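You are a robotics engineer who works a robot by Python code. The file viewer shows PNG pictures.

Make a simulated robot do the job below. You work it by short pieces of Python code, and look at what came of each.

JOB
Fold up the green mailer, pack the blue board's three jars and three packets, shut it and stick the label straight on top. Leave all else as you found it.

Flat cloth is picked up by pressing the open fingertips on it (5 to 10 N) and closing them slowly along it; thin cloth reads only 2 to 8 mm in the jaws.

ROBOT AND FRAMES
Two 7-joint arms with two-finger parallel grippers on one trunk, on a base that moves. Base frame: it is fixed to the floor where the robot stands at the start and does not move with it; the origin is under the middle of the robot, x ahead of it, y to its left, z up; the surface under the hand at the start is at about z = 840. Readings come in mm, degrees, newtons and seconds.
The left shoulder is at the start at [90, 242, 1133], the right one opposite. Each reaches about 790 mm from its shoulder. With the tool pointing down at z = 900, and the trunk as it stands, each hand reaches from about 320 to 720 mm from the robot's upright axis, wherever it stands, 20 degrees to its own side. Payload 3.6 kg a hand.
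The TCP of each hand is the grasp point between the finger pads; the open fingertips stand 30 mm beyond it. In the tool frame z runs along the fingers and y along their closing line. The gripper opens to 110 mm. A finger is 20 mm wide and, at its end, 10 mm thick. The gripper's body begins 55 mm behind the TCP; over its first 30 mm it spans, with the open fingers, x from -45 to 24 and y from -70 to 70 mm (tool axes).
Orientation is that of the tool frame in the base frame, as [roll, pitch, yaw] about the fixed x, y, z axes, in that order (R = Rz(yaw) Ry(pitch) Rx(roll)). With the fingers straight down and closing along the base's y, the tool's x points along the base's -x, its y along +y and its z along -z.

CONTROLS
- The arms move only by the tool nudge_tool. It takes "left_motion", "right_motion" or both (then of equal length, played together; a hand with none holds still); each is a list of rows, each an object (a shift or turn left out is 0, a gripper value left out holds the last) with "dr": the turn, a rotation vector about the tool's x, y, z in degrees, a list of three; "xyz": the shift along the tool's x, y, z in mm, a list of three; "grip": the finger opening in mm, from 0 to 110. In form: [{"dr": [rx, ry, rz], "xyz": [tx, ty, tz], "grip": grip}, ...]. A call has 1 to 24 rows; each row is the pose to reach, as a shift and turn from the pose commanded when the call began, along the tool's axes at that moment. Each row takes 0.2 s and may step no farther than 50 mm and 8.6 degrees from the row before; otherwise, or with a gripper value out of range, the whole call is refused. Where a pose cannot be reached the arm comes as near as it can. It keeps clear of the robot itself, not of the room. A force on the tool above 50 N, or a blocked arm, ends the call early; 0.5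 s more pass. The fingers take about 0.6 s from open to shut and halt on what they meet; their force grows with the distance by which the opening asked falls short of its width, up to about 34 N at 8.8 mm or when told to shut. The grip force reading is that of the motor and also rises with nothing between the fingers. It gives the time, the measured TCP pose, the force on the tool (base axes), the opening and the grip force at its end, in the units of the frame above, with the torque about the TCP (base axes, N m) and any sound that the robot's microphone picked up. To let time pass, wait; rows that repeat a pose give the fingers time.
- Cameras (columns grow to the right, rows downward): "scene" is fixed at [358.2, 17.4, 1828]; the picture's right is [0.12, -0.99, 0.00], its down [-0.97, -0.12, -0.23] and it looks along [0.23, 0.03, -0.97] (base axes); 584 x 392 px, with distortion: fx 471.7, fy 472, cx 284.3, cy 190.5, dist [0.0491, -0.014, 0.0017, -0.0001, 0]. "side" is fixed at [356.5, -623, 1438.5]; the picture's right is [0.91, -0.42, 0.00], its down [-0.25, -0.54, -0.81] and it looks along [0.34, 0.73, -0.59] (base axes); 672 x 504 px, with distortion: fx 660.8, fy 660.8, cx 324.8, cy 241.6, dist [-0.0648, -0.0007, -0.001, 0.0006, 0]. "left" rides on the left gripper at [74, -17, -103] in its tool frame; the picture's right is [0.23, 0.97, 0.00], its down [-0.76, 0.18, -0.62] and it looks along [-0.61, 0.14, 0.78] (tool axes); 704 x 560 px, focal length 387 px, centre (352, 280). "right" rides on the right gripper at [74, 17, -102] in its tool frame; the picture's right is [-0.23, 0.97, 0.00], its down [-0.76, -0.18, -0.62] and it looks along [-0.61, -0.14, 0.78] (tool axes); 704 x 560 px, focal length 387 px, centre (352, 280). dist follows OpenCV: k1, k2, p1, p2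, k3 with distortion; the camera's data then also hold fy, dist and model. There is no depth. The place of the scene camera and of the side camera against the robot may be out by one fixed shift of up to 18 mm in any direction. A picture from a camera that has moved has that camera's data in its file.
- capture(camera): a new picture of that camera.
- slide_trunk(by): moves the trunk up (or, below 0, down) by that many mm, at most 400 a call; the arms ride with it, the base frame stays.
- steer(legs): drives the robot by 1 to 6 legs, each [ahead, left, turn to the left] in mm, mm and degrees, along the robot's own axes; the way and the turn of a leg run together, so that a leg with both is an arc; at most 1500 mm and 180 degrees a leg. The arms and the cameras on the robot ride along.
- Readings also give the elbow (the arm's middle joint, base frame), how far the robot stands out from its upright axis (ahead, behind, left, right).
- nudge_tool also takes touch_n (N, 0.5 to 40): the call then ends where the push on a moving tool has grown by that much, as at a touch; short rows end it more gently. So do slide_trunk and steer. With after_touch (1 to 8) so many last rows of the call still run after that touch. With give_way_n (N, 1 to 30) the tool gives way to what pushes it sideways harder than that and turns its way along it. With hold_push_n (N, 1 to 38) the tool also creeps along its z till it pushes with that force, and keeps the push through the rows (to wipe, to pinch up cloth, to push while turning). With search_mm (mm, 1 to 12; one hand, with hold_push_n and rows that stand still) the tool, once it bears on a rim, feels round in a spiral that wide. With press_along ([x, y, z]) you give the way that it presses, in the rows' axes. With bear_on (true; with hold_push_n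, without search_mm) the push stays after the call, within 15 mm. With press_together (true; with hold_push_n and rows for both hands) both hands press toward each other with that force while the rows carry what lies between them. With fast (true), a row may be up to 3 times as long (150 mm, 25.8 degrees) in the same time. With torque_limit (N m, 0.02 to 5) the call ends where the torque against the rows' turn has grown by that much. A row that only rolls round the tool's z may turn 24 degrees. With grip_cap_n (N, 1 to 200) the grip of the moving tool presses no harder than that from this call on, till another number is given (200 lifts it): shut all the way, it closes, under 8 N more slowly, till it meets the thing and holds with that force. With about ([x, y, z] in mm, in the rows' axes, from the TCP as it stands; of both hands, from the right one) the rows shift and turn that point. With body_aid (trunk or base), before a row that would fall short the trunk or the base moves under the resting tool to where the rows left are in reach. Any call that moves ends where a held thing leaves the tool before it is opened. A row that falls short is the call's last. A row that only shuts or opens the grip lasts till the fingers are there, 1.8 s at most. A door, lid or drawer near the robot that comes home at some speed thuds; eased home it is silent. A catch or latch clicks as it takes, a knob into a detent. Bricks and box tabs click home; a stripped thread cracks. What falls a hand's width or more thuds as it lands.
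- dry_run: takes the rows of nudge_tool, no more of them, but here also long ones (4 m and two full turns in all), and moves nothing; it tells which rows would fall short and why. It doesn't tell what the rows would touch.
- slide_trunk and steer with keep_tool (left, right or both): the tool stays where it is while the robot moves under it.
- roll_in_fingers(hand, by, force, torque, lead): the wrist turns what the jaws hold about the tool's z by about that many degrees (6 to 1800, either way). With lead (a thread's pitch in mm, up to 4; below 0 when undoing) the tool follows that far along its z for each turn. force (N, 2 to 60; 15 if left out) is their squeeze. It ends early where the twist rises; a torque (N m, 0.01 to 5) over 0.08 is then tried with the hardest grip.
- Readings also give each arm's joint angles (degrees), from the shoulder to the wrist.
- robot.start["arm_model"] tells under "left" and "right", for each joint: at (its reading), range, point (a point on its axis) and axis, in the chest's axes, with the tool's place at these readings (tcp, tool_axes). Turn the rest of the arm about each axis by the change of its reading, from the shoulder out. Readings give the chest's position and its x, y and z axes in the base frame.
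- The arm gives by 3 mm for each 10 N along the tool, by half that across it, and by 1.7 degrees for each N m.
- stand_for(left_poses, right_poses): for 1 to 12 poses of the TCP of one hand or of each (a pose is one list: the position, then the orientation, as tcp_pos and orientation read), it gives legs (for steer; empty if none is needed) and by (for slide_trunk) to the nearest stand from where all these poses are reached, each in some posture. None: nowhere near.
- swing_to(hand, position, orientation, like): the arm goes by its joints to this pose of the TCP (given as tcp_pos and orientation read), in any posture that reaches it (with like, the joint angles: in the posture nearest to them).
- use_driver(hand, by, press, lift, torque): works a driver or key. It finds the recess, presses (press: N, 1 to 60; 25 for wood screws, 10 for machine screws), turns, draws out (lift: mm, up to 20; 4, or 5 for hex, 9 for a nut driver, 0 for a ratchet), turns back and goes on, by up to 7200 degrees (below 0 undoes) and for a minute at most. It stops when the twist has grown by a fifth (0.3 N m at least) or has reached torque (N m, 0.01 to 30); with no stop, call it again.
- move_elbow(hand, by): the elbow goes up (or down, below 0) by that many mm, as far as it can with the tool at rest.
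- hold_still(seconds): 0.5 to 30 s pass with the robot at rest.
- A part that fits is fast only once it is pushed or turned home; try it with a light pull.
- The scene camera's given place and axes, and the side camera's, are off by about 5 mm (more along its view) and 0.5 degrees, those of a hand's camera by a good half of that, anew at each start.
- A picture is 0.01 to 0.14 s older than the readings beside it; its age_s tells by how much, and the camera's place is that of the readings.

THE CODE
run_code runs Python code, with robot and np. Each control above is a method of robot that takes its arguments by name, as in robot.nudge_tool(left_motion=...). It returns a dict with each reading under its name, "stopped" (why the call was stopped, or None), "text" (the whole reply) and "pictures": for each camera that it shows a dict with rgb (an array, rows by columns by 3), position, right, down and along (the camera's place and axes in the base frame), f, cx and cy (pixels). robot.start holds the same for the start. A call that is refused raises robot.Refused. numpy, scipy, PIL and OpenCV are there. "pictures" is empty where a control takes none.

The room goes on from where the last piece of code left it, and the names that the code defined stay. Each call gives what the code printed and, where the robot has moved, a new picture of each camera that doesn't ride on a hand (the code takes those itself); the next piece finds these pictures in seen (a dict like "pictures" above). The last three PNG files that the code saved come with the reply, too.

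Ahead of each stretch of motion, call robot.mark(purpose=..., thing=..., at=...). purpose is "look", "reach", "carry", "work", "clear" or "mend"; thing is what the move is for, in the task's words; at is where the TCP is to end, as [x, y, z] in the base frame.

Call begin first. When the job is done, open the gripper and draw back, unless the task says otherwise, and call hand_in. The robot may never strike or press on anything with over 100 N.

Request:
begin()

```text
The code runs in /workdir/runs/start0.
time: 0.0
left_tcp_pos: [332.0, 463.6, 1084.3]
left_orientation: [-179.9, 0.0, -179.9]
left_contact_force: [0.0, -0.2, 0.5]
left_torque: [0.03, -0.01, 0.0]
left_width: 110.1
left_gripper_force: 0.1
left_joint angles: [30.8, 131.7, -21.4, 118.6, 153.1, -89.8, 35.2]
left_elbow: [47.1, 482.0, 1330.8]
right_tcp_pos: [349.3, 5.7, 1085.0]
right_orientation: [-179.9, 0.0, -179.9]
right_contact_force: [-0.4, 0.1, 0.1]
right_torque: [0.03, -0.02, -0.01]
right_width: 110.1
right_gripper_force: 0.1
right_joint angles: [137.0, 12.5, -96.3, 111.7, 152.3, -95.6, 123.0]
right_elbow: [344.1, -280.6, 1311.5]
trunk travel left (down, up): [-250.0, 513.0]
robot x, y, heading: [-1.1, 2.2, -0.2]
stands out: [423.0, 281.0, 552.0, 339.0]
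chest position: [71.1, -0.4, 1136.9]
chest axes: [[0.9805, 0.0, -0.1964], [0.0, 1.0, -0.0002], [0.1964, 0.0002, 0.9805]]
at 0 s; pictures: scene, side
```

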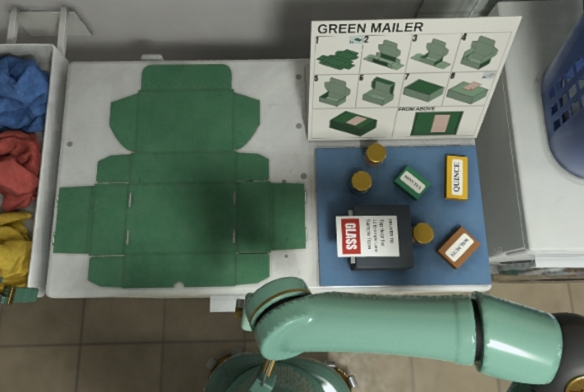

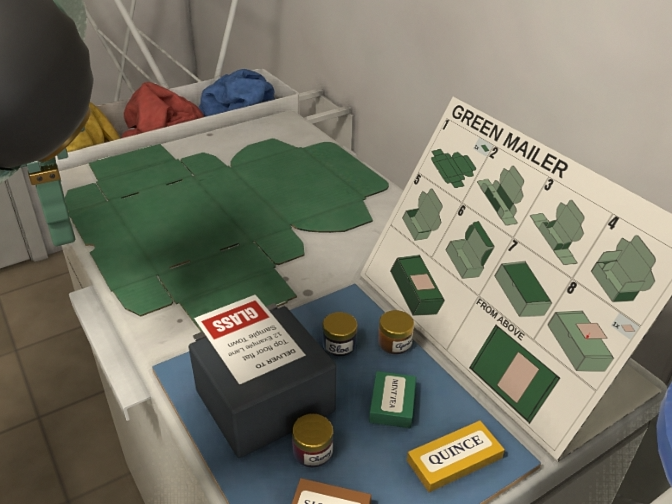

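```python
import cv2, os
from PIL import Image
print(robot.start.keys())
P=robot.start['pictures']
for k,v in P.items():
    print(k,{a:(b if a!='rgb' else b.shape) for a,b in v.items()})
print(robot.start['arm_model'])
def save(rgb,name,box=None,s=3):
    im=Image.fromarray(rgb)
    if box: im=im.crop(box)
    im=im.resize((int(im.width*s),int(im.height*s)),Image.LANCZOS); im.save(name)
save(P['scene']['rgb'],'a.png',(290,10,540,160),5)
save(P['side']['rgb'],'b.png',(350,80,672,470),3.5)
save(P['scene']['rgb'],'c.png',(30,40,330,320),4)
```

```text
dict_keys(['stopped', 'text', 'time', 'left_tcp_pos', 'left_orientation', 'left_contact_force', 'left_torque', 'left_width', 'left_gripper_force', 'left_joint angles', 'left_elbow', 'right_tcp_pos', 'right_orientation', 'right_contact_force', 'right_torque', 'right_width', 'right_gripper_force', 'right_joint angles', 'right_elbow', 'trunk travel left (down, up)', 'robot x, y, heading', 'stands out', 'chest position', 'chest axes', 'pictures', 'arm_model'])
scene {'position': array([ 358.2,   17.4, 1828. ]), 'right': array([ 0.119 , -0.9929,  0.    ]), 'down': array([-0.9664, -0.1158, -0.2293]), 'along': array([ 0.2276,  0.0273, -0.9734]), 'f': 471.7, 'cx': 284.3, 'cy': 190.5, 'fy': 472.0, 'dist': array([ 0.0491, -0.014 ,  0.0017, -0.0001,  0.    ]), 'model': 'radial', 'age_s': 0.104, 'rgb': (392, 584, 3)}
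right {'position': array([ 275.6,   24.5, 1188.6]), 'right': array([0.2272, 0.9739, 0.0011]), 'down': array([ 0.7614, -0.1783,  0.6233]), 'along': array([ 0.6072, -0.1408, -0.782 ]), 'f': 386.8, 'cx': 352.0, 'cy': 280.0, 'age_s': 0.037, 'rgb': (560, 704, 3)}
left {'position': array([ 260.2,  444.4, 1187.4]), 'right': array([-2.289e-01,  9.735e-01, -3.000e-04]), 'down': array([0.7619, 0.1793, 0.6224]), 'along': array([ 0.6059,  0.1421, -0.7828]), 'f': 386.8, 'cx': 352.0, 'cy': 280.0, 'age_s': 0.049, 'rgb': (560, 704, 3)}
side {'position': array([ 356.5, -623. , 1438.5]), 'right': array([ 0.909 , -0.4168,  0.    ]), 'down': array([-0.2455, -0.5354, -0.8082]), 'along': array([ 0.3368,  0.7346, -0.589 ]), 'f': 660.8, 'cx': 324.8, 'cy': 241.6, 'fy': 660.8, 'dist': array([-0.0648, -0.0007, -0.001 ,  0.0006,  0.    ]), 'model': 'radial', 'age_s': 0.071, 'rgb': (504, 672, 3)}
{'left': {'at': [30.8, 131.69, -21.36, 118.63, 153.06, -89.85, 35.18], 'range': [[-66.0, 170.0], [-23.0, 147.0], [-147.0, 147.0], [2.0, 144.0], [-164.0, 164.0], [-164.0, 164.0], [-172.0, 172.0]], 'point': [[19.4, 173.5, 0.2], [19.4, 241.5, 0.2], [-12.5, 311.4, 53.7], [-59.5, 481.5, 185.6], [35.9, 490.6, 198.1], [229.3, 462.2, 186.4], [240.1, 462.3, 132.5]], 'axis': [[0.0, -1.0, -0.0002], [0.8587, -0.0001, 0.5125], [0.3409, -0.7466, -0.5713], [0.0436, 0.6196, -0.7837], [-0.9876, 0.145, 0.0597], [-0.5867, -0.7084, 0.3923], [-0.1961, -0.0006, 0.9806]], 'slides': [False, False, False, False, False, False, False], 'tcp': [266.6, 462.3, 0.1], 'tool_axes': [[-0.9806, -0.0008, -0.1961], [-0.0009, 1.0, 0.0004], [0.1961, 0.0006, -0.9806]]}, 'right': {'at': [137.01, 12.5, -96.31, 111.68, 152.29, -95.61, 123.02], 'range': [[-66.0, 170.0], [-23.0, 147.0], [-147.0, 147.0], [2.0, 144.0], [-164.0, 164.0], [-164.0, 164.0],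 [-172.0, 172.0]], 'point': [[19.4, -173.9, 0.2], [19.4, -241.9, 0.1], [81.7, -262.2, 67.0], [233.7, -281.2, 225.4], [250.9, -186.2, 228.4], [244.1, 6.1, 191.8], [255.0, 6.1, 137.9]], 'axis': [[0.0, -1.0, -0.0002], [0.7318, 0.0002, -0.6816], [0.6654, -0.2166, 0.7144], [-0.7111, 0.1072, 0.6949], [-0.0349, 0.9817, -0.1871], [0.8105, 0.4722, -0.3467], [0.1975, 0.0004, -0.9803]], 'slides': [False, False, False, False, False, False, False], 'tcp': [281.6, 6.2, 5.5], 'tool_axes': [[-0.9803, -0.0001, -0.1975], [-0.0002, 1.0, 0.0004], [0.1975, 0.0004, -0.9803]]}}
at 0 s; pictures: a.png, b.png, c.png
```

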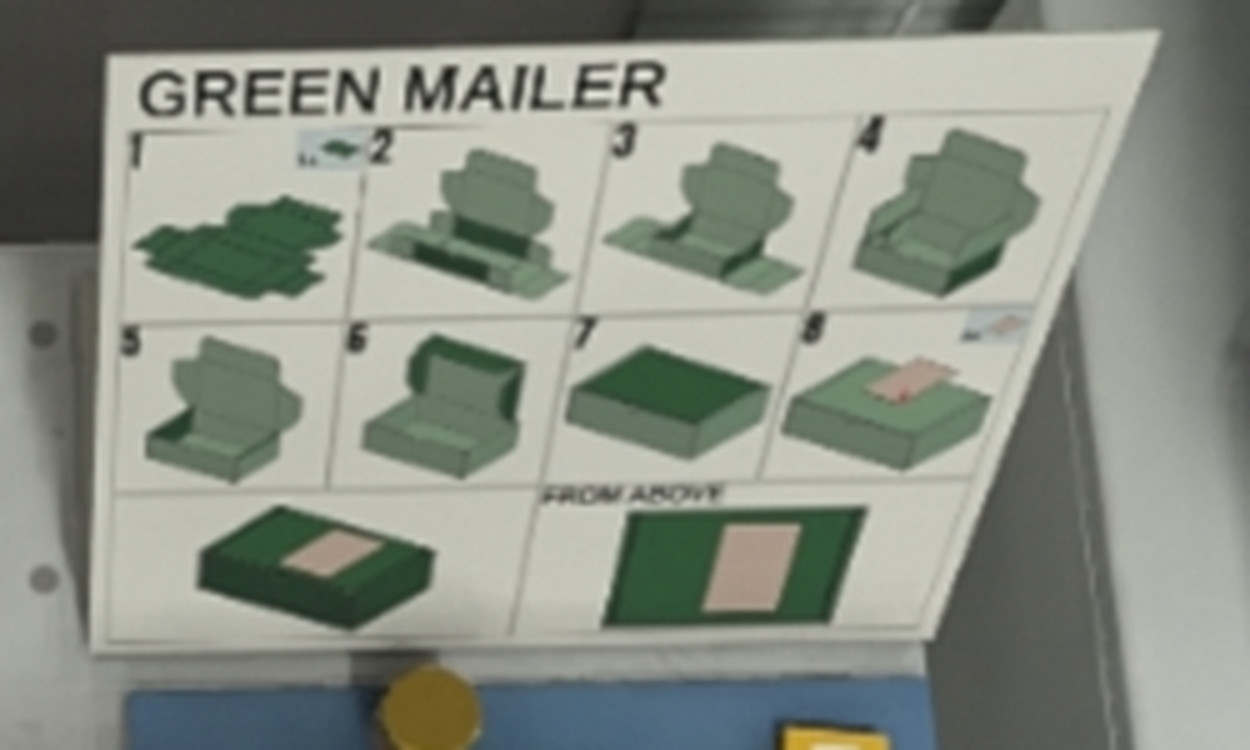

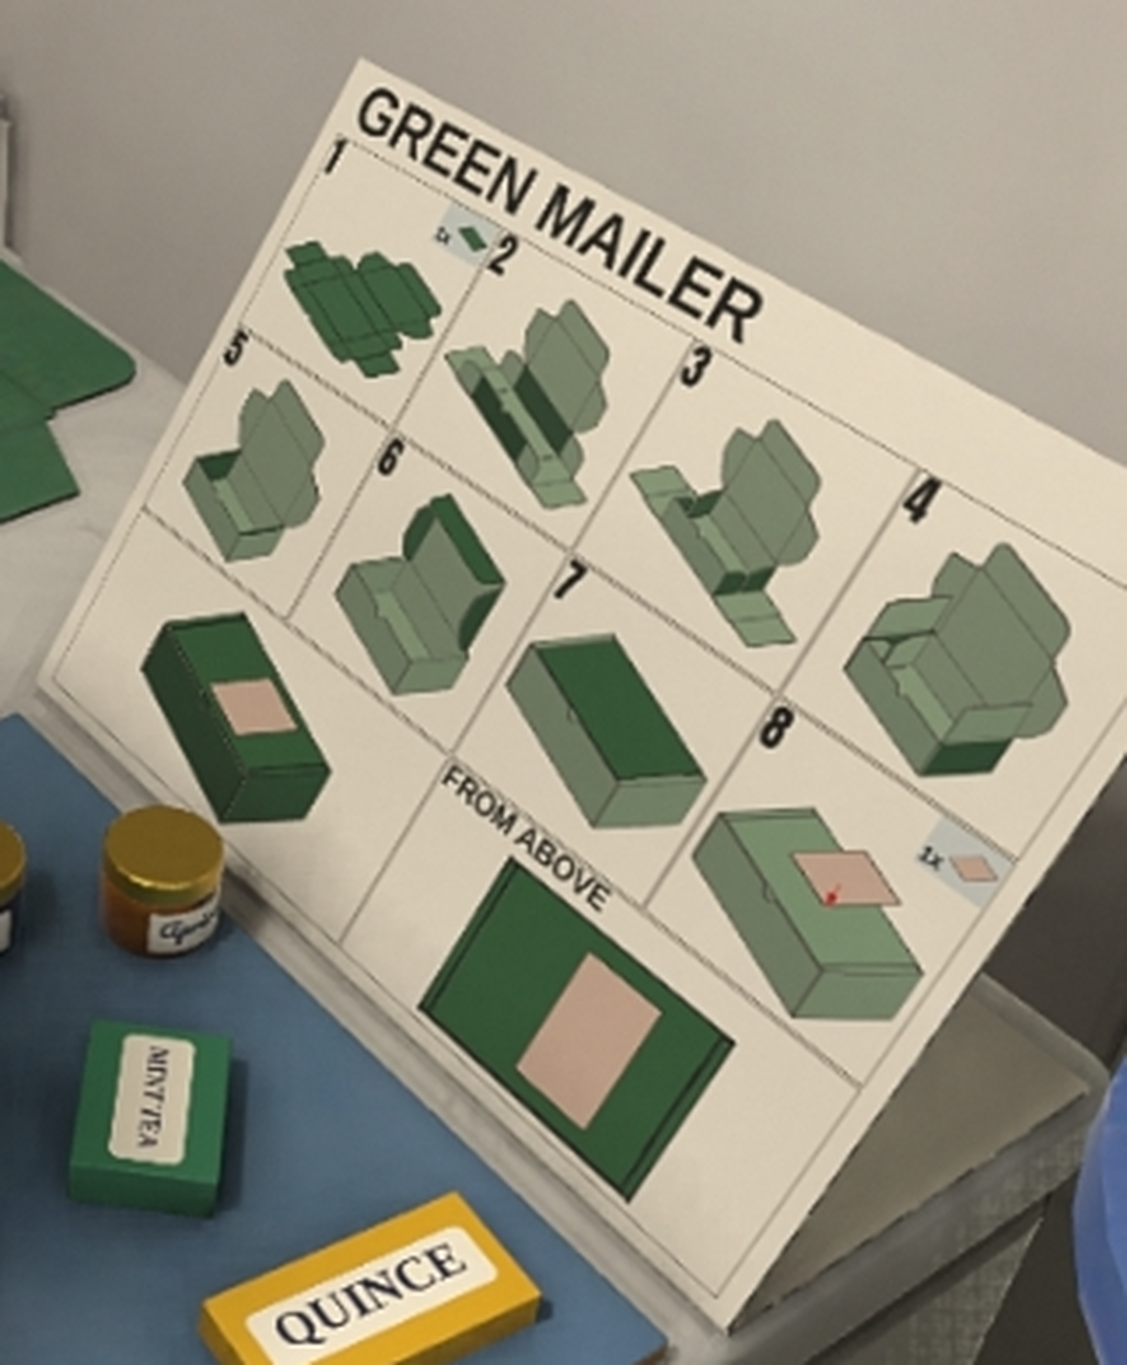

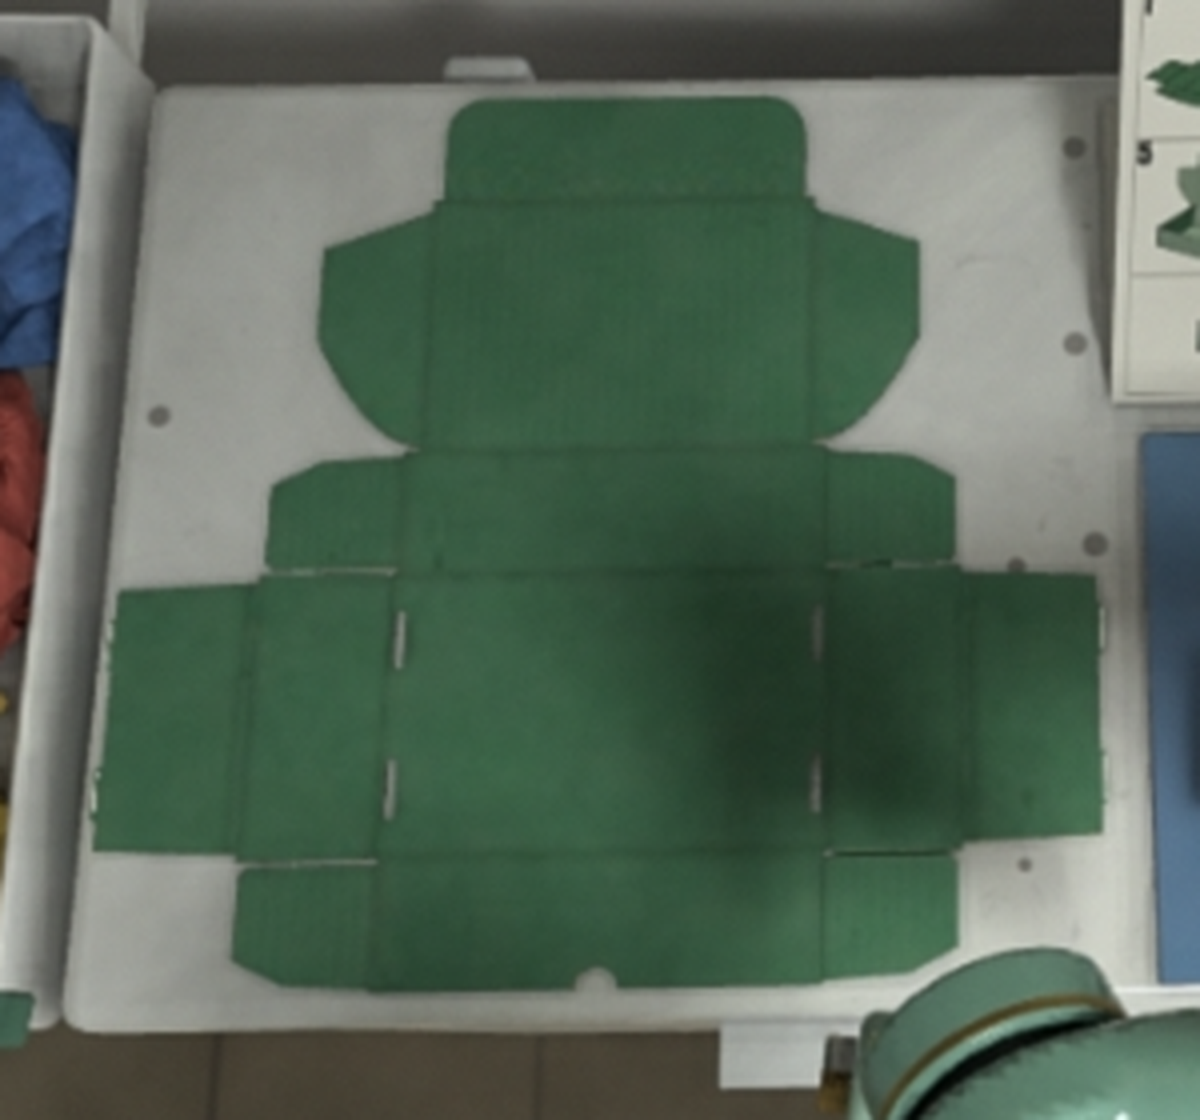

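```python
save(P['right']['rgb'],'a.png',None,2)
save(P['left']['rgb'],'b.png',None,2)
save(P['side']['rgb'],'c.png',(40,100,420,400),3.5)
```

```text
at 0 s; pictures: a.png, b.png, c.png
```

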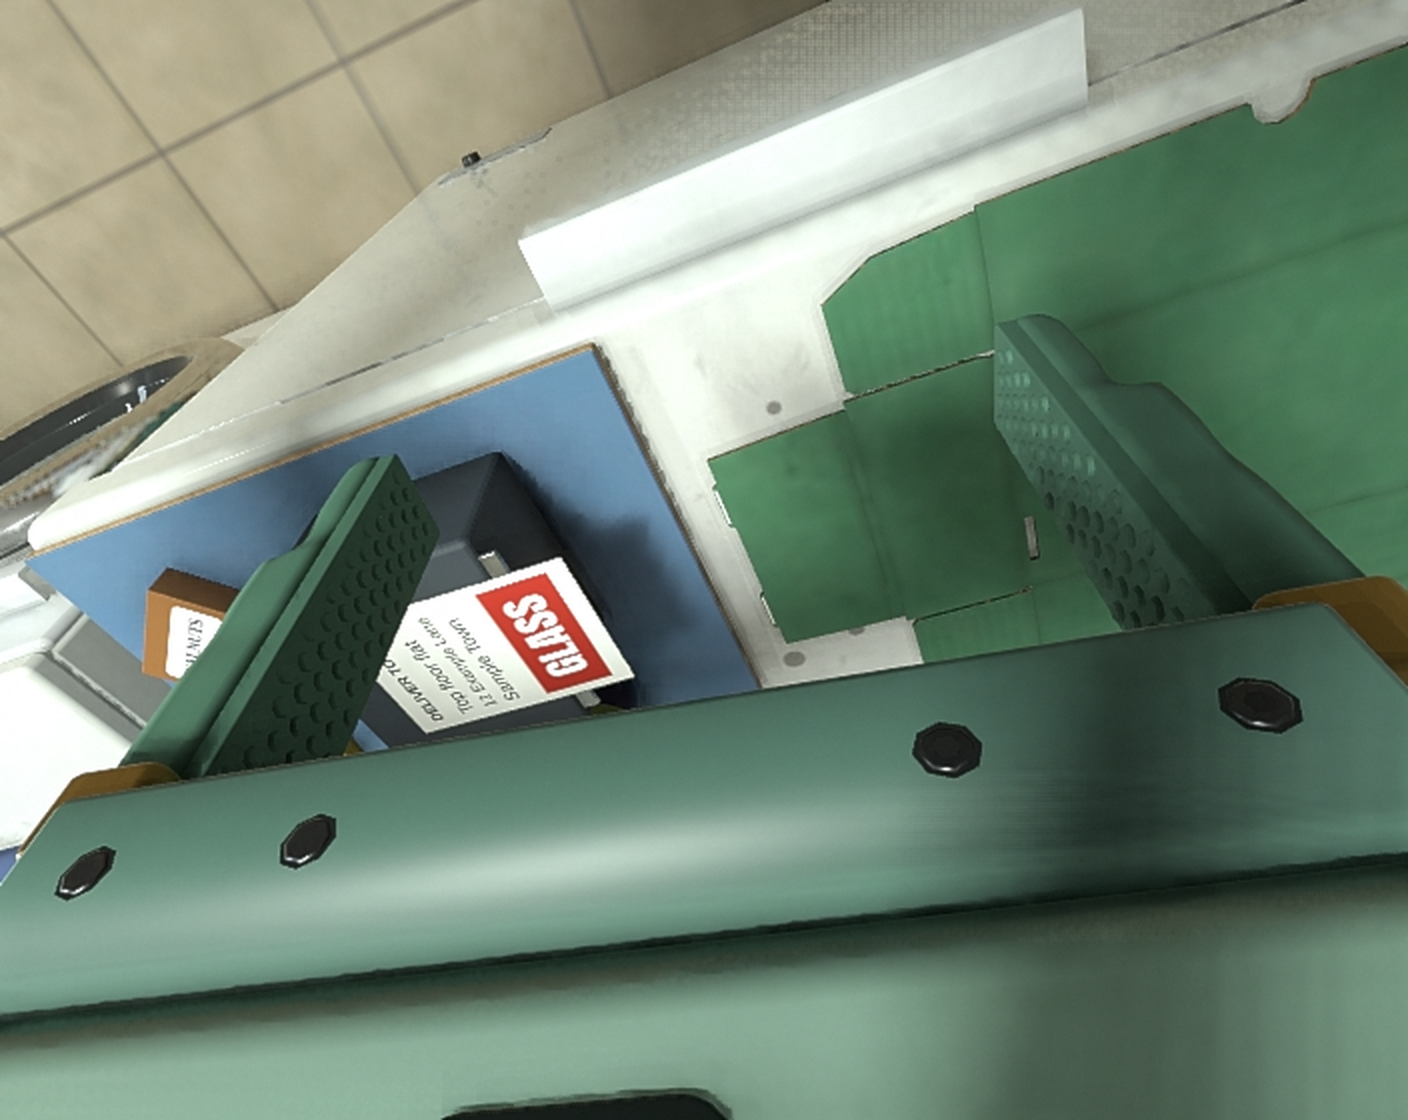

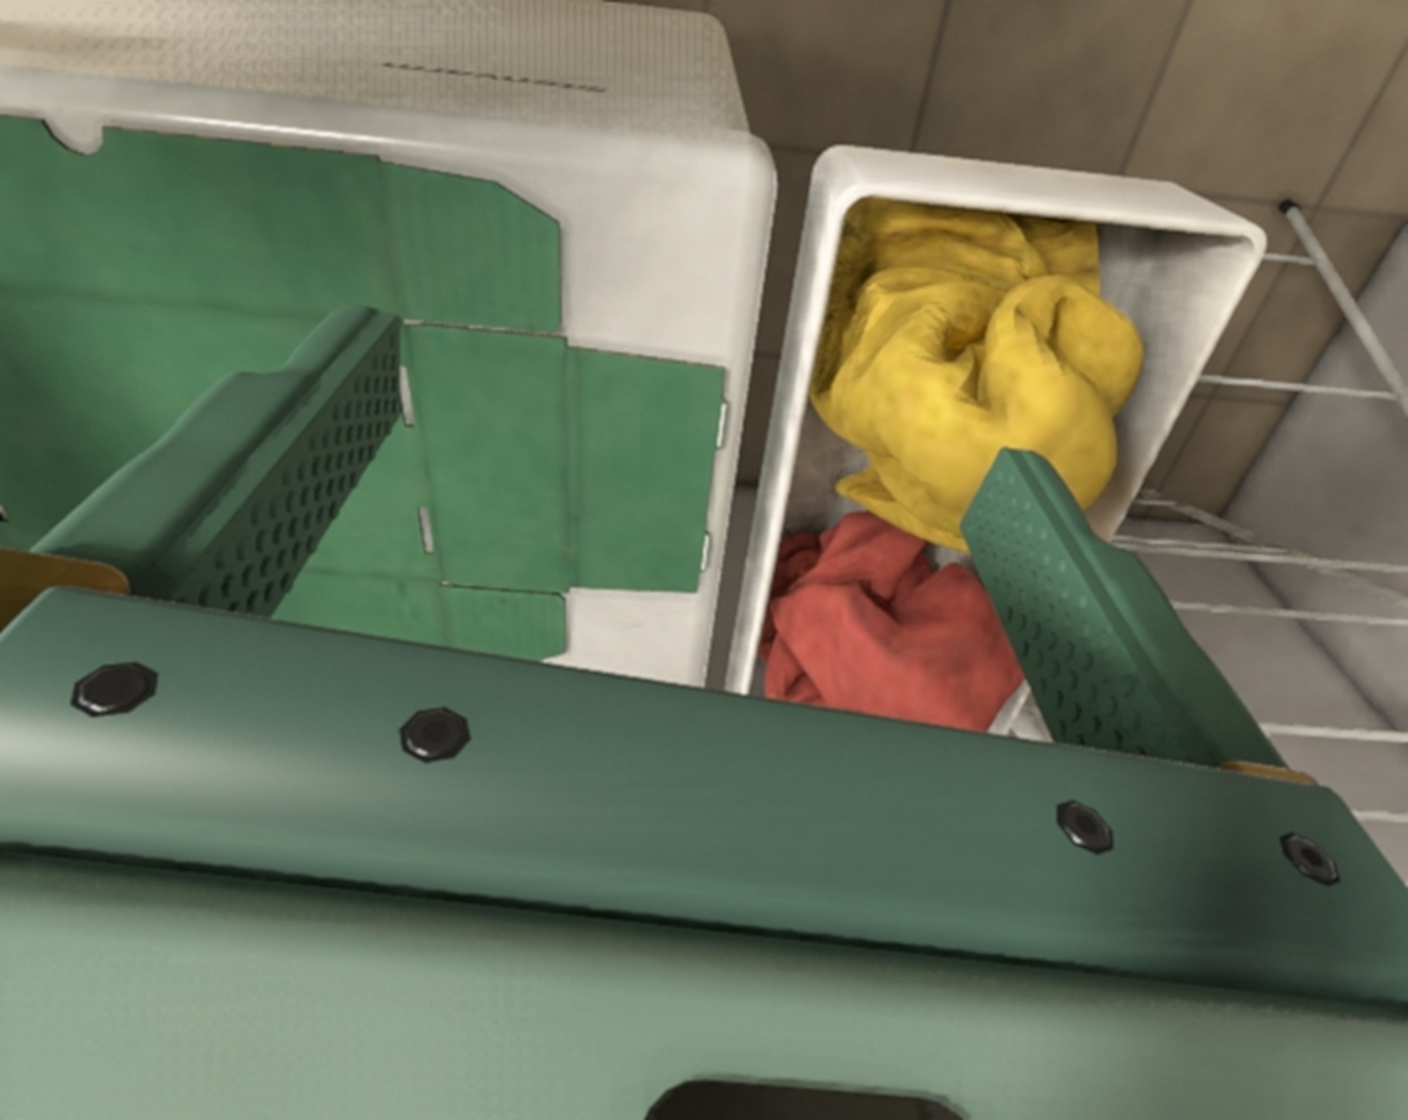

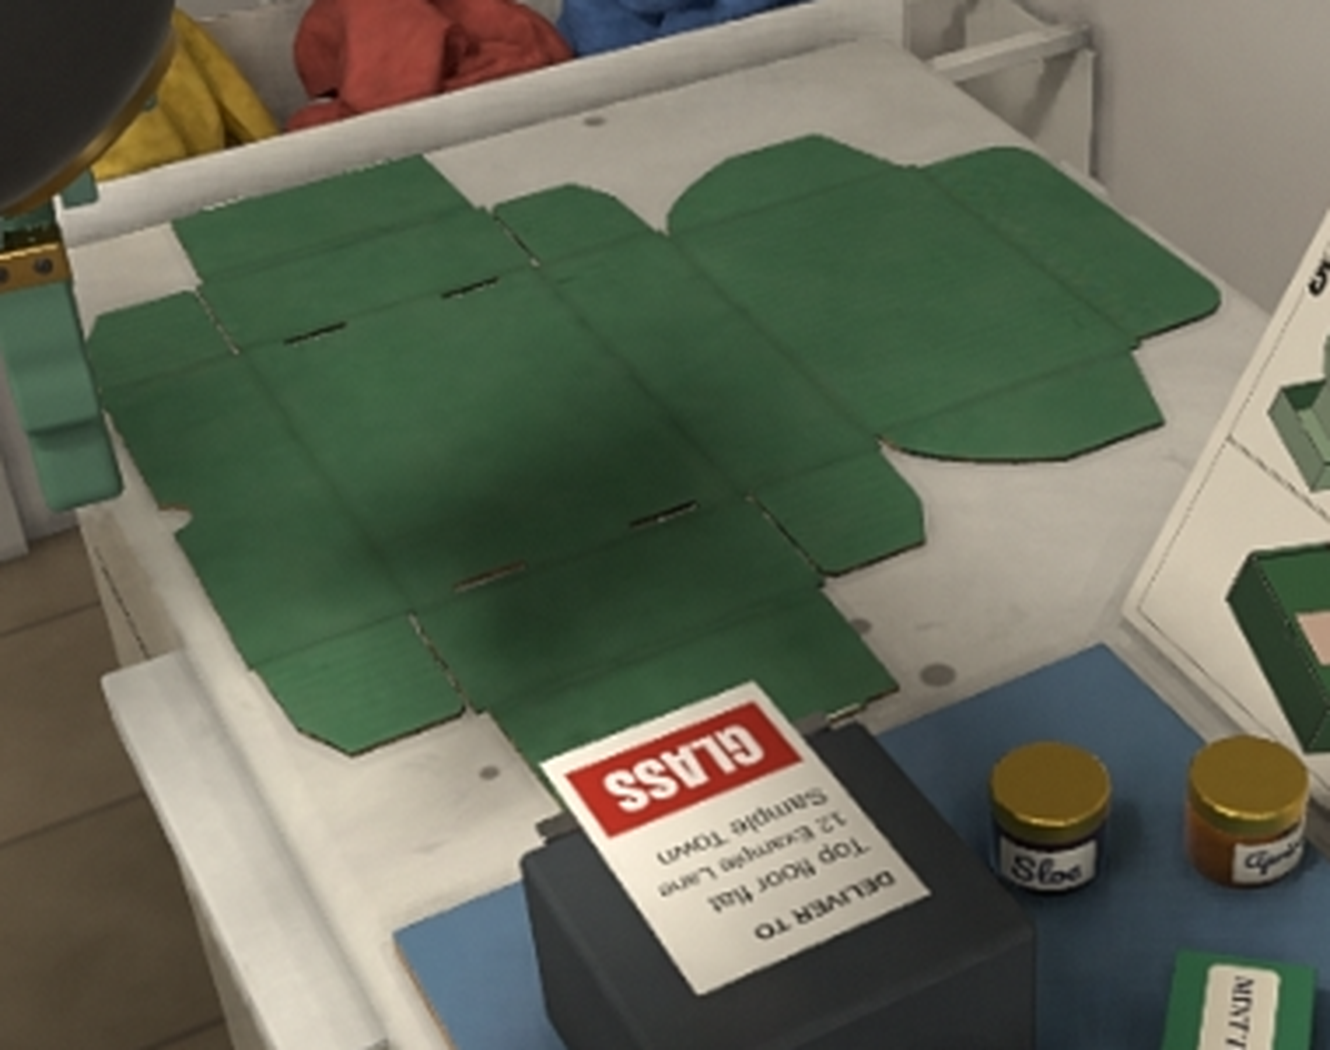

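```python
from scipy.spatial.transform import Rotation as Rot
from scipy.optimize import least_squares
np.set_printoptions(precision=1,suppress=True,linewidth=150)
def Kof(c): return np.array([[c['f'],0,c['cx']],[0,c.get('fy',c['f']),c['cy']],[0,0,1.]])
def Rc(c):
    M=np.array([c['right'],c['down'],c['along']],float)
    u,s,vt=np.linalg.svd(M); return u@vt
def ray(c,uv):
    d=np.array(c.get('dist',np.zeros(5)),float)
    n=cv2.undistortPoints(np.array([[uv]],float),Kof(c),d)[0,0]
    v=Rc(c).T@np.array([n[0],n[1],1]); return v/np.linalg.norm(v)
def onz(c,uv,z):
    v=ray(c,uv); p=np.array(c['position'],float); return p+v*(z-p[2])/v[2]
def proj(c,X):
    X=np.atleast_2d(np.array(X,float))
    Xc=(X-np.array(c['position']))@Rc(c).T
    d=np.array(c.get('dist',np.zeros(5)),float)
    return cv2.projectPoints(Xc,np.zeros(3),np.zeros(3),Kof(c),d)[0][:,0]
def tri(obs):
    A=np.zeros((3,3));b=np.zeros(3)
    for c,uv in obs:
        v=ray(c,uv);M=np.eye(3)-np.outer(v,v);A+=M;b+=M@np.array(c['position'])
    X=np.linalg.solve(A,b)
    return X,[float(np.round(np.linalg.norm(np.cross(X-np.array(c['position']),ray(c,uv))),1)) for c,uv in obs]
S=lambda u,v:(30+u/4-0.5,40+v/4-0.5)
D=lambda u,v:(40+u/3.5-0.5,100+v/3.5-0.5)
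H=lambda u,v:(u/2-0.5,v/2-0.5)
pts={
'Rinner front corner':[('scene',S(1103,831)),('right',H(708,459))],
'Rinner back corner':[('scene',S(1096,575)),('right',H(786,641)),('side',D(899,686))],
'front R corner':[('scene',S(822,981)),('right',H(974,207)),('side',D(253,668))],
'front L corner':[('scene',S(368,991)),('left',H(379,157))],
'Linner front':[('scene',S(94,850)),('left',H(725,368)),('side',D(172,220))],
'Linner back':[('scene',S(119,591)),('left',H(698,591)),('side',D(424,155))],
'notch':[('scene',S(596,967)),('left',H(82,154)),('right',H(1275,124)),('side',D(192,518))],
'R ear tip':[('scene',S(958,945)),('right',H(822,304)),('side',D(352,752))],
'L ear tip':[('scene',S(232,957)),('left',H(558,221))],
}
for k,o in pts.items():
    print(k,*tri([(P[c],uv) for c,uv in o]))
    for c,uv in o: print('    ',c,onz(P[c],uv,842))
```

```text
Rinner front corner [470.8 -15.7 857.5] [3.4, 3.4]
     scene [473.3 -12.8 842. ]
     right [479.2 -21.  842. ]
Rinner back corner [602.8   2.5 859.7] [4.3, 4.5, 1.3]
     scene [609.6   5.9 842. ]
     right [618.5  -3.2 842. ]
     side [609.3  22.6 842. ]
front R corner [379.  115.4 860.3] [4.4, 4.8, 2.0]
     scene [380.4 121.6 842. ]
     right [385.3 115.3 842. ]
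     side [377.8 139.8 842. ]
front L corner [348.7 340.5 868.2] [0.8, 0.8]
     scene [349.2 349.6 842. ]
     left [355.1 331.6 842. ]
Linner front [401.7 488.6 864.6] [2.7, 2.0, 0.9]
     scene [403.4 502.7 842. ]
     left [411.1 489.5 842. ]
     side [403.2 530.3 842. ]
Linner back [535.5 507.6 862. ] [3.5, 3.1, 1.1]
     scene [539.2 521.7 842. ]
     left [550.5 508.3 842. ]
     side [542.6 545.6 842. ]
notch [374.  227.8 859.1] [5.5, 1.5, 6.0, 3.2]
     scene [374.  237.2 842. ]
     left [381.4 215.3 842. ]
     right [381.  231.7 842. ]
     side [371.3 253.5 842. ]
R ear tip [403.9  50.2 862. ] [4.2, 4.0, 1.7]
     scene [406.5  54.9 842. ]
     right [411.8  47.5 842. ]
     side [403.8  73.6 842. ]
L ear tip [356.5 408.7 869.8] [1.9, 1.9]
     scene [358.2 421.2 842. ]
     left [363.1 404.6 842. ]
at 0 s; pictures: none, as the robot has not moved
```

```python
def frame(O,ang):
    a=np.radians(ang); return np.array(O,float),np.array([[np.cos(a),-np.sin(a),0],[np.sin(a),np.cos(a),0],[0,0,1]])
def rect(c,F,ur,vr,h=0,s=3,grid=20,name=None,gain=1.0):
    O,R=F
    us=np.arange(ur[1],ur[0],-1/s); vs=np.arange(vr[1],vr[0],-1/s)
    V,U=np.meshgrid(vs,us)
    X=np.stack([U,V,np.full_like(U,h)],-1).reshape(-1,3)@R.T+O
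    Xc=(X-np.array(c['position']))@Rc(c).T
    x=Xc[:,0]/Xc[:,2];y=Xc[:,1]/Xc[:,2]
    d=np.array(c.get('dist',np.zeros(5)),float);r2=x*x+y*y;k=1+d[0]*r2+d[1]*r2*r2
    xd=x*k+2*d[2]*x*y+d[3]*(r2+2*x*x);yd=y*k+d[2]*(r2+2*y*y)+2*d[3]*x*y
    mx=(c['f']*xd+c['cx']-0.5).reshape(U.shape).astype(np.float32);my=(c.get('fy',c['f'])*yd+c['cy']-0.5).reshape(U.shape).astype(np.float32)
    mx[(Xc[:,2]<1).reshape(U.shape)]=-10
    im=cv2.remap(c['rgb'],mx,my,cv2.INTER_CUBIC)
    im=np.clip(im*gain,0,255).astype(np.uint8)
    if grid:
        ov=im.copy()
        for u in range(int(np.ceil(ur[0]/grid))*grid,int(ur[1]),grid):
            yy=int(round((ur[1]-u)*s));cv2.line(ov,(0,yy),(im.shape[1],yy),(255,255,0),1);cv2.putText(im,str(u),(2,yy-2),0,0.4,(255,0,0),1);cv2.putText(ov,str(u),(2,yy-2),0,0.4,(255,0,0),1)
        for v in range(int(np.ceil(vr[0]/grid))*grid,int(vr[1]),grid):
            xx=int(round((vr[1]-v)*s));cv2.line(ov,(xx,0),(xx,im.shape[0]),(255,255,0),1);cv2.putText(im,str(v),(xx+1,12),0,0.4,(255,0,0),1);cv2.putText(ov,str(v),(xx+1,12),0,0.4,(255,0,0),1)
        im=cv2.addWeighted(im,0.8,ov,0.2,0)
    if name: Image.fromarray(im).save(name)
    return im
def avgcap(cam,n=6):
    cs=[robot.capture(camera=cam)['pictures'][cam] for i in range(n)]
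    c=dict(cs[-1]); c['rgb']=np.mean([k['rgb'] for k in cs],0).round().astype(np.uint8); return c
A0={k:avgcap(k) for k in ['scene','side','left','right']}
F0=frame([510,250,857],7.6)
rect(A0['scene'],F0,(-180,380),(-290,290),s=2.5,name='a.png',gain=1.4)
rect(A0['left'],F0,(-180,140),(-130,320),s=3,name='b.png')
rect(A0['right'],F0,(-200,140),(-360,60),s=3,name='c.png');
```

```text
at 0 s; pictures: a.png, b.png, c.png
```

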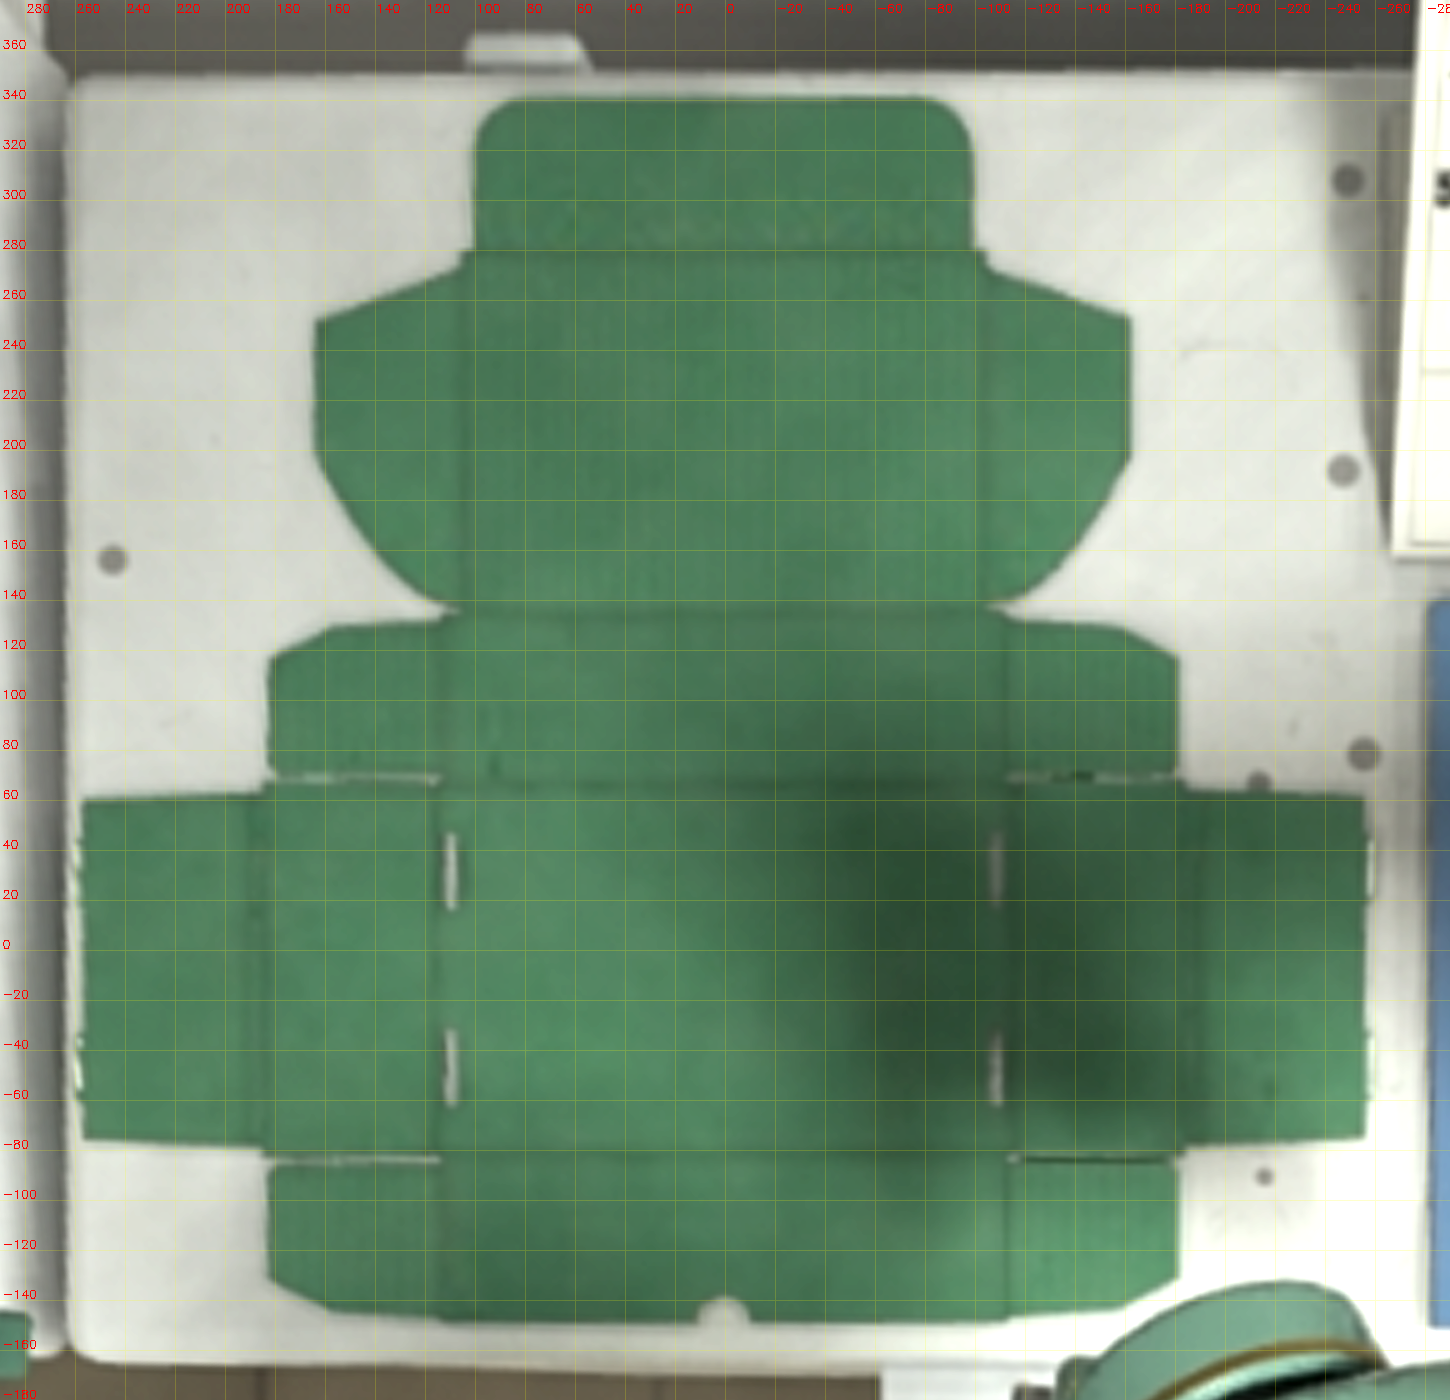

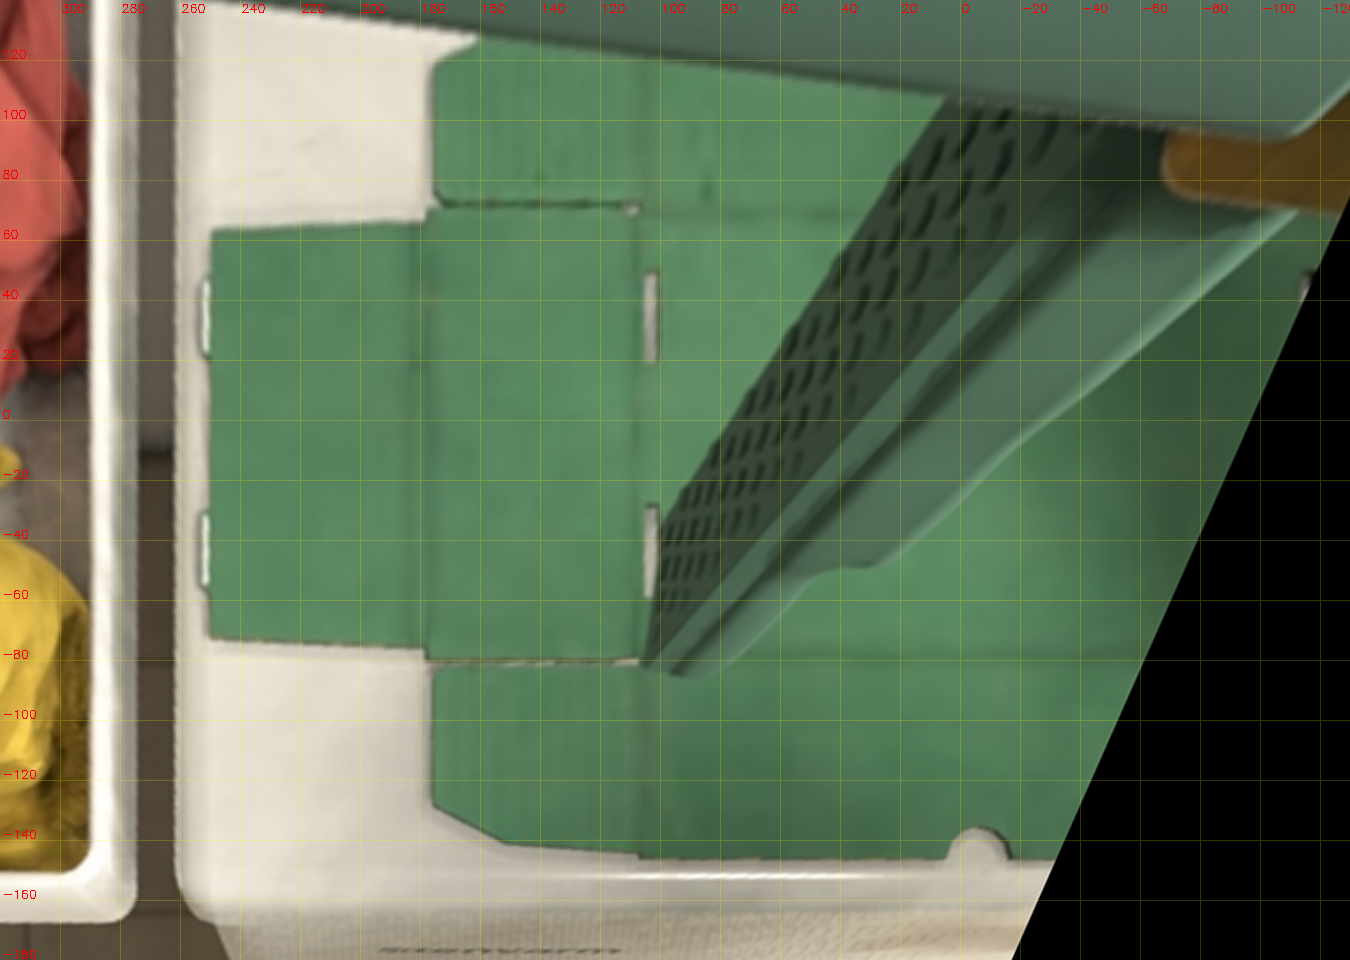

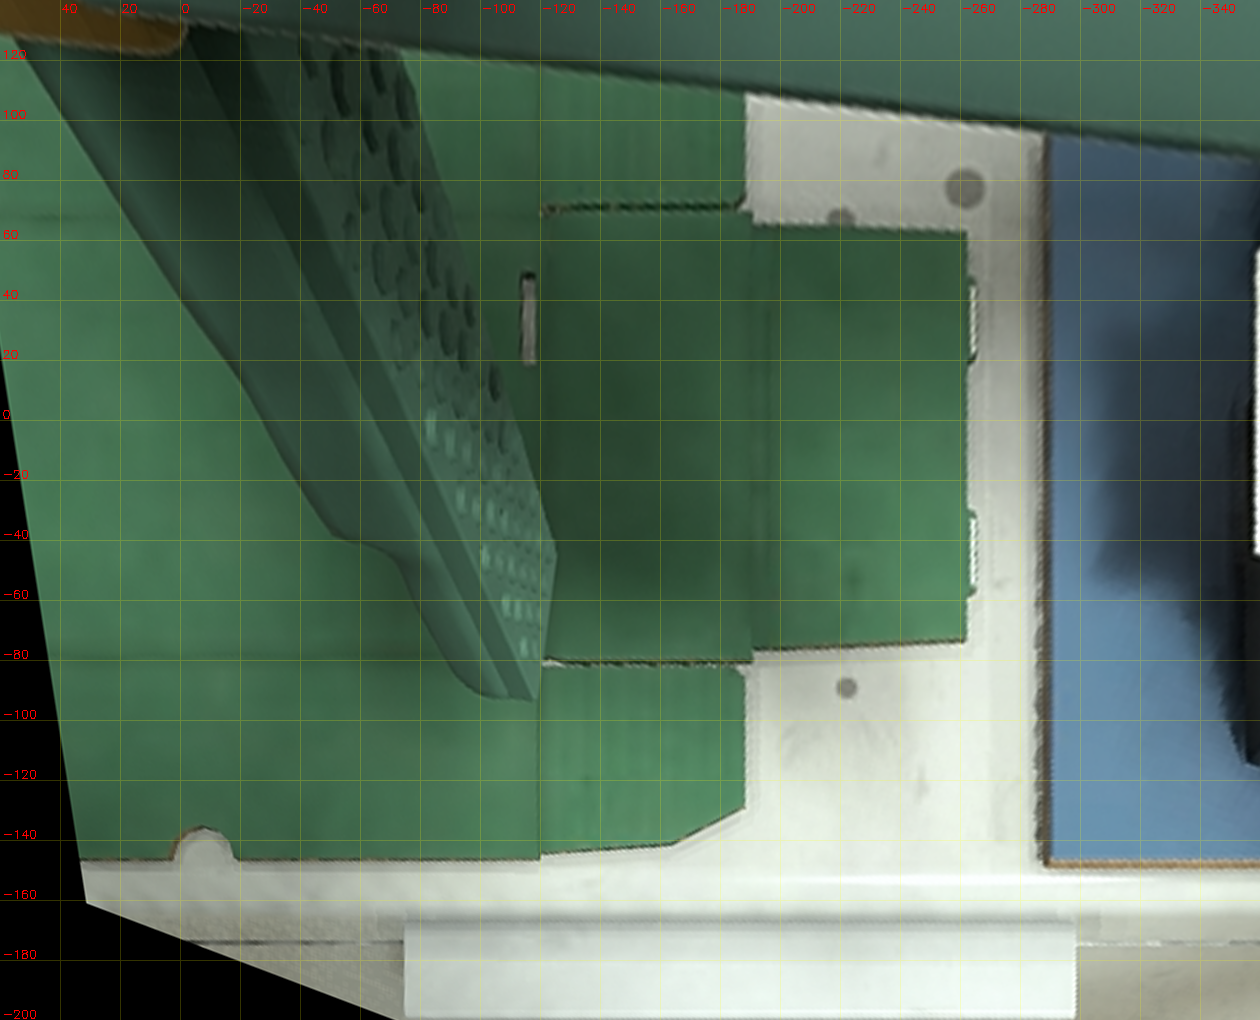

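```python
OB=F0[0]+F0[1]@np.array([-5,-6.6,0]); OB[2]=855.5
FB=frame(OB,7.6); print(FB[0])
def W(p,F=None):
    F=F or FB; return F[0]+F[1]@np.array(p,float)
def B(p,F=None):
    F=F or FB; return F[1].T@(np.array(p,float)-F[0])
def rv(axis,deg): 
    a=np.array(axis,float); return Rot.from_rotvec(a/np.linalg.norm(a)*np.radians(deg)).as_matrix()
RD=np.diag([-1.,1,-1])
def TR(yaw=0,lu=0,lv=0):
    # tool axes in the box frame: yaw about vertical, then hand leans toward +u by lu and toward +v by lv
    return rv([1,0,0],-lv)@rv([0,1,0],lu)@rv([0,0,1],yaw)@RD
def eul(R): return Rot.from_matrix(R).as_euler('xyz',degrees=True)
def mat(e): return Rot.from_euler('xyz',e,degrees=True).as_matrix()
def tip(p,Rb,off=(0,0,30),F=None):
    # world TCP pose with tool point 'off' at box point p
    F=F or FB
    R=F[1]@Rb; return W(p,F)-R@np.array(off,float),R
def plist(T): return [float(x) for x in list(T[0])+list(eul(T[1]))]
AM=robot.start['arm_model']
def fk(h,q,chest):
    m=AM[h];R=np.eye(3);t=np.zeros(3);pts=[];axs=[]
    for i in range(7):
        a=np.array(m['axis'][i]);p=np.array(m['point'][i])
        pts.append(R@p+t);axs.append(R@a)
        Ri=rv(a,q[i]-m['at'][i]);t=R@(p-Ri@p)+t;R=R@Ri
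    cp,cR=chest
    return cR@(R@np.array(m['tcp'])+t)+cp,cR@R@np.array(m['tool_axes']).T,[cR@p+cp for p in pts],[cR@a for a in axs]
def chest_of(r): return np.array(r['chest position']),np.array(r['chest axes']).T
last=robot.start
for h in ['left','right']:
    p,R,pts,axs=fk(h,last[h+'_joint angles'],chest_of(last));print(p,eul(R));print(np.array(pts));print(np.round(axs,2).tolist())
    print([round(np.degrees(np.arccos(abs(axs[i]@axs[i+1])))) for i in range(6)])
for yaw in (90,-90):
  for u in (280,348):
    T=tip([u,-116,0],TR(yaw),(0,55*(1 if yaw<0 else -1),30))
    print(yaw,u,T[0],robot.stand_for(right_poses=[plist(T)],left_poses=[plist(tip([-30,30,2],TR(0,-35,0)))])['text'])
```

```text
[505.9 242.8 855.5]
[ 332.6  461.9 1084.5] [-180.     0.  -179.8]
[[  90.2  173.1 1133.3]
 [  90.2  241.1 1133.2]
 [  69.4  311.  1192. ]
 [  49.2  481.1 1330.5]
 [ 145.2  490.3 1324. ]
 [ 332.5  462.1 1274.5]
 [ 332.5  462.1 1219.5]]
[[-0.0, -1.0, 0.0], [0.94, 0.0, 0.33], [0.22, -0.75, -0.63], [-0.11, 0.62, -0.78], [-0.96, 0.14, 0.25], [-0.5, -0.71, 0.5], [-0.0, 0.0, 1.0]]
[90, 90, 90, 90, 60, 60]
[ 348.1    5.8 1086.9] [ 180.    0. -180.]
[[  90.2 -174.3 1133.3]
 [  90.1 -242.3 1133.2]
 [ 164.4 -262.6 1186.6]
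 [ 344.5 -281.6 1312. ]
 [ 362.  -186.5 1311.6]
 [ 348.     5.7 1277. ]
 [ 348.1    5.7 1222. ]]
[[-0.0, -1.0, 0.0], [0.58, 0.0, -0.81], [0.79, -0.22, 0.57], [-0.56, 0.11, 0.82], [-0.07, 0.98, -0.18], [0.73, 0.47, -0.5], [0.0, 0.0, -1.0]]
[90, 90, 90, 90, 60, 60]
90 280 [744.3 157.6 885.5] legs: [[75.0, 225.0, 0.0], [0.0, 0.0, 30.0]]
by: 0.0
90 348 [811.7 166.6 885.5] legs: [[75.0, 0.0, 0.0], [0.0, 0.0, 60.0]]
by: 0.0
-90 280 [744.3 157.6 885.5] legs: [[75.0, 225.0, 0.0], [0.0, 0.0, 30.0]]
by: 0.0
-90 348 [811.7 166.6 885.5] legs: [[75.0, 0.0, 0.0], [0.0, 0.0, 60.0]]
by: 0.0
at 0 s; pictures: scene, side
```

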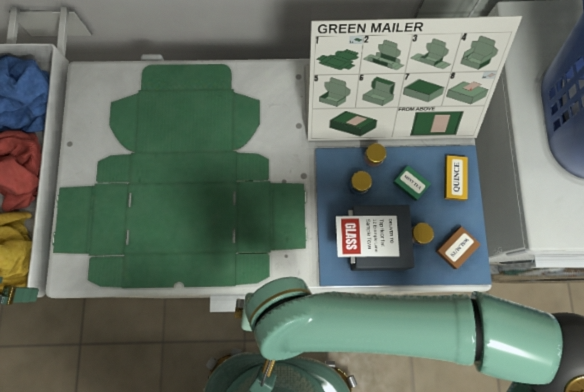

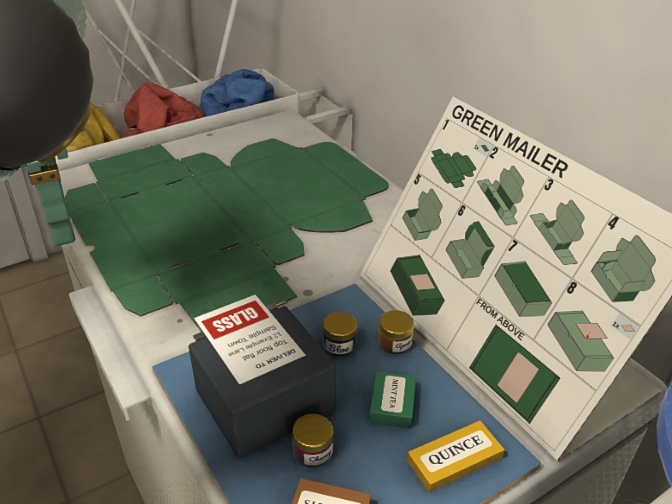

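```python
for nm,uv in [('wall foot',(1240,520)),('wall foot2',(1400,230)),('rack foot',(1290,207)),('machine foot',(715,20))]:
    print(nm,onz(A0['left'],H(*uv),0),B(onz(A0['left'],H(*uv),0)))
print('robot base front',[ (z,onz(A0['scene'],(262,354),z)) for z in (150,250,350)])
save(A0['scene']['rgb'],'a.png',(150,250,584,392),3)
rect(A0['scene'],FB,(-180,260),(-700,-260),s=2.5,name='b.png',h=4)
save(A0['side']['rgb'],'c.png',(130,270,560,504),3)
```

```text
wall foot [ 852.9 1617.1    0. ] [ 525.7 1316.4 -855.5]
wall foot2 [ 344.3 1508.1    0. ] [   7.1 1275.5 -855.5]
rack foot [ 353.8 1329.8    0. ] [  -7.  1097.6 -855.5]
machine foot [328.6 473.    0. ] [-145.4  251.6 -855.5]
robot base front [(150, array([182.4,  71.7, 150. ])), (250, array([192.9,  68.5, 250. ])), (350, array([203.3,  65.3, 350. ]))]
at 0 s; pictures: a.png, b.png, c.png
```

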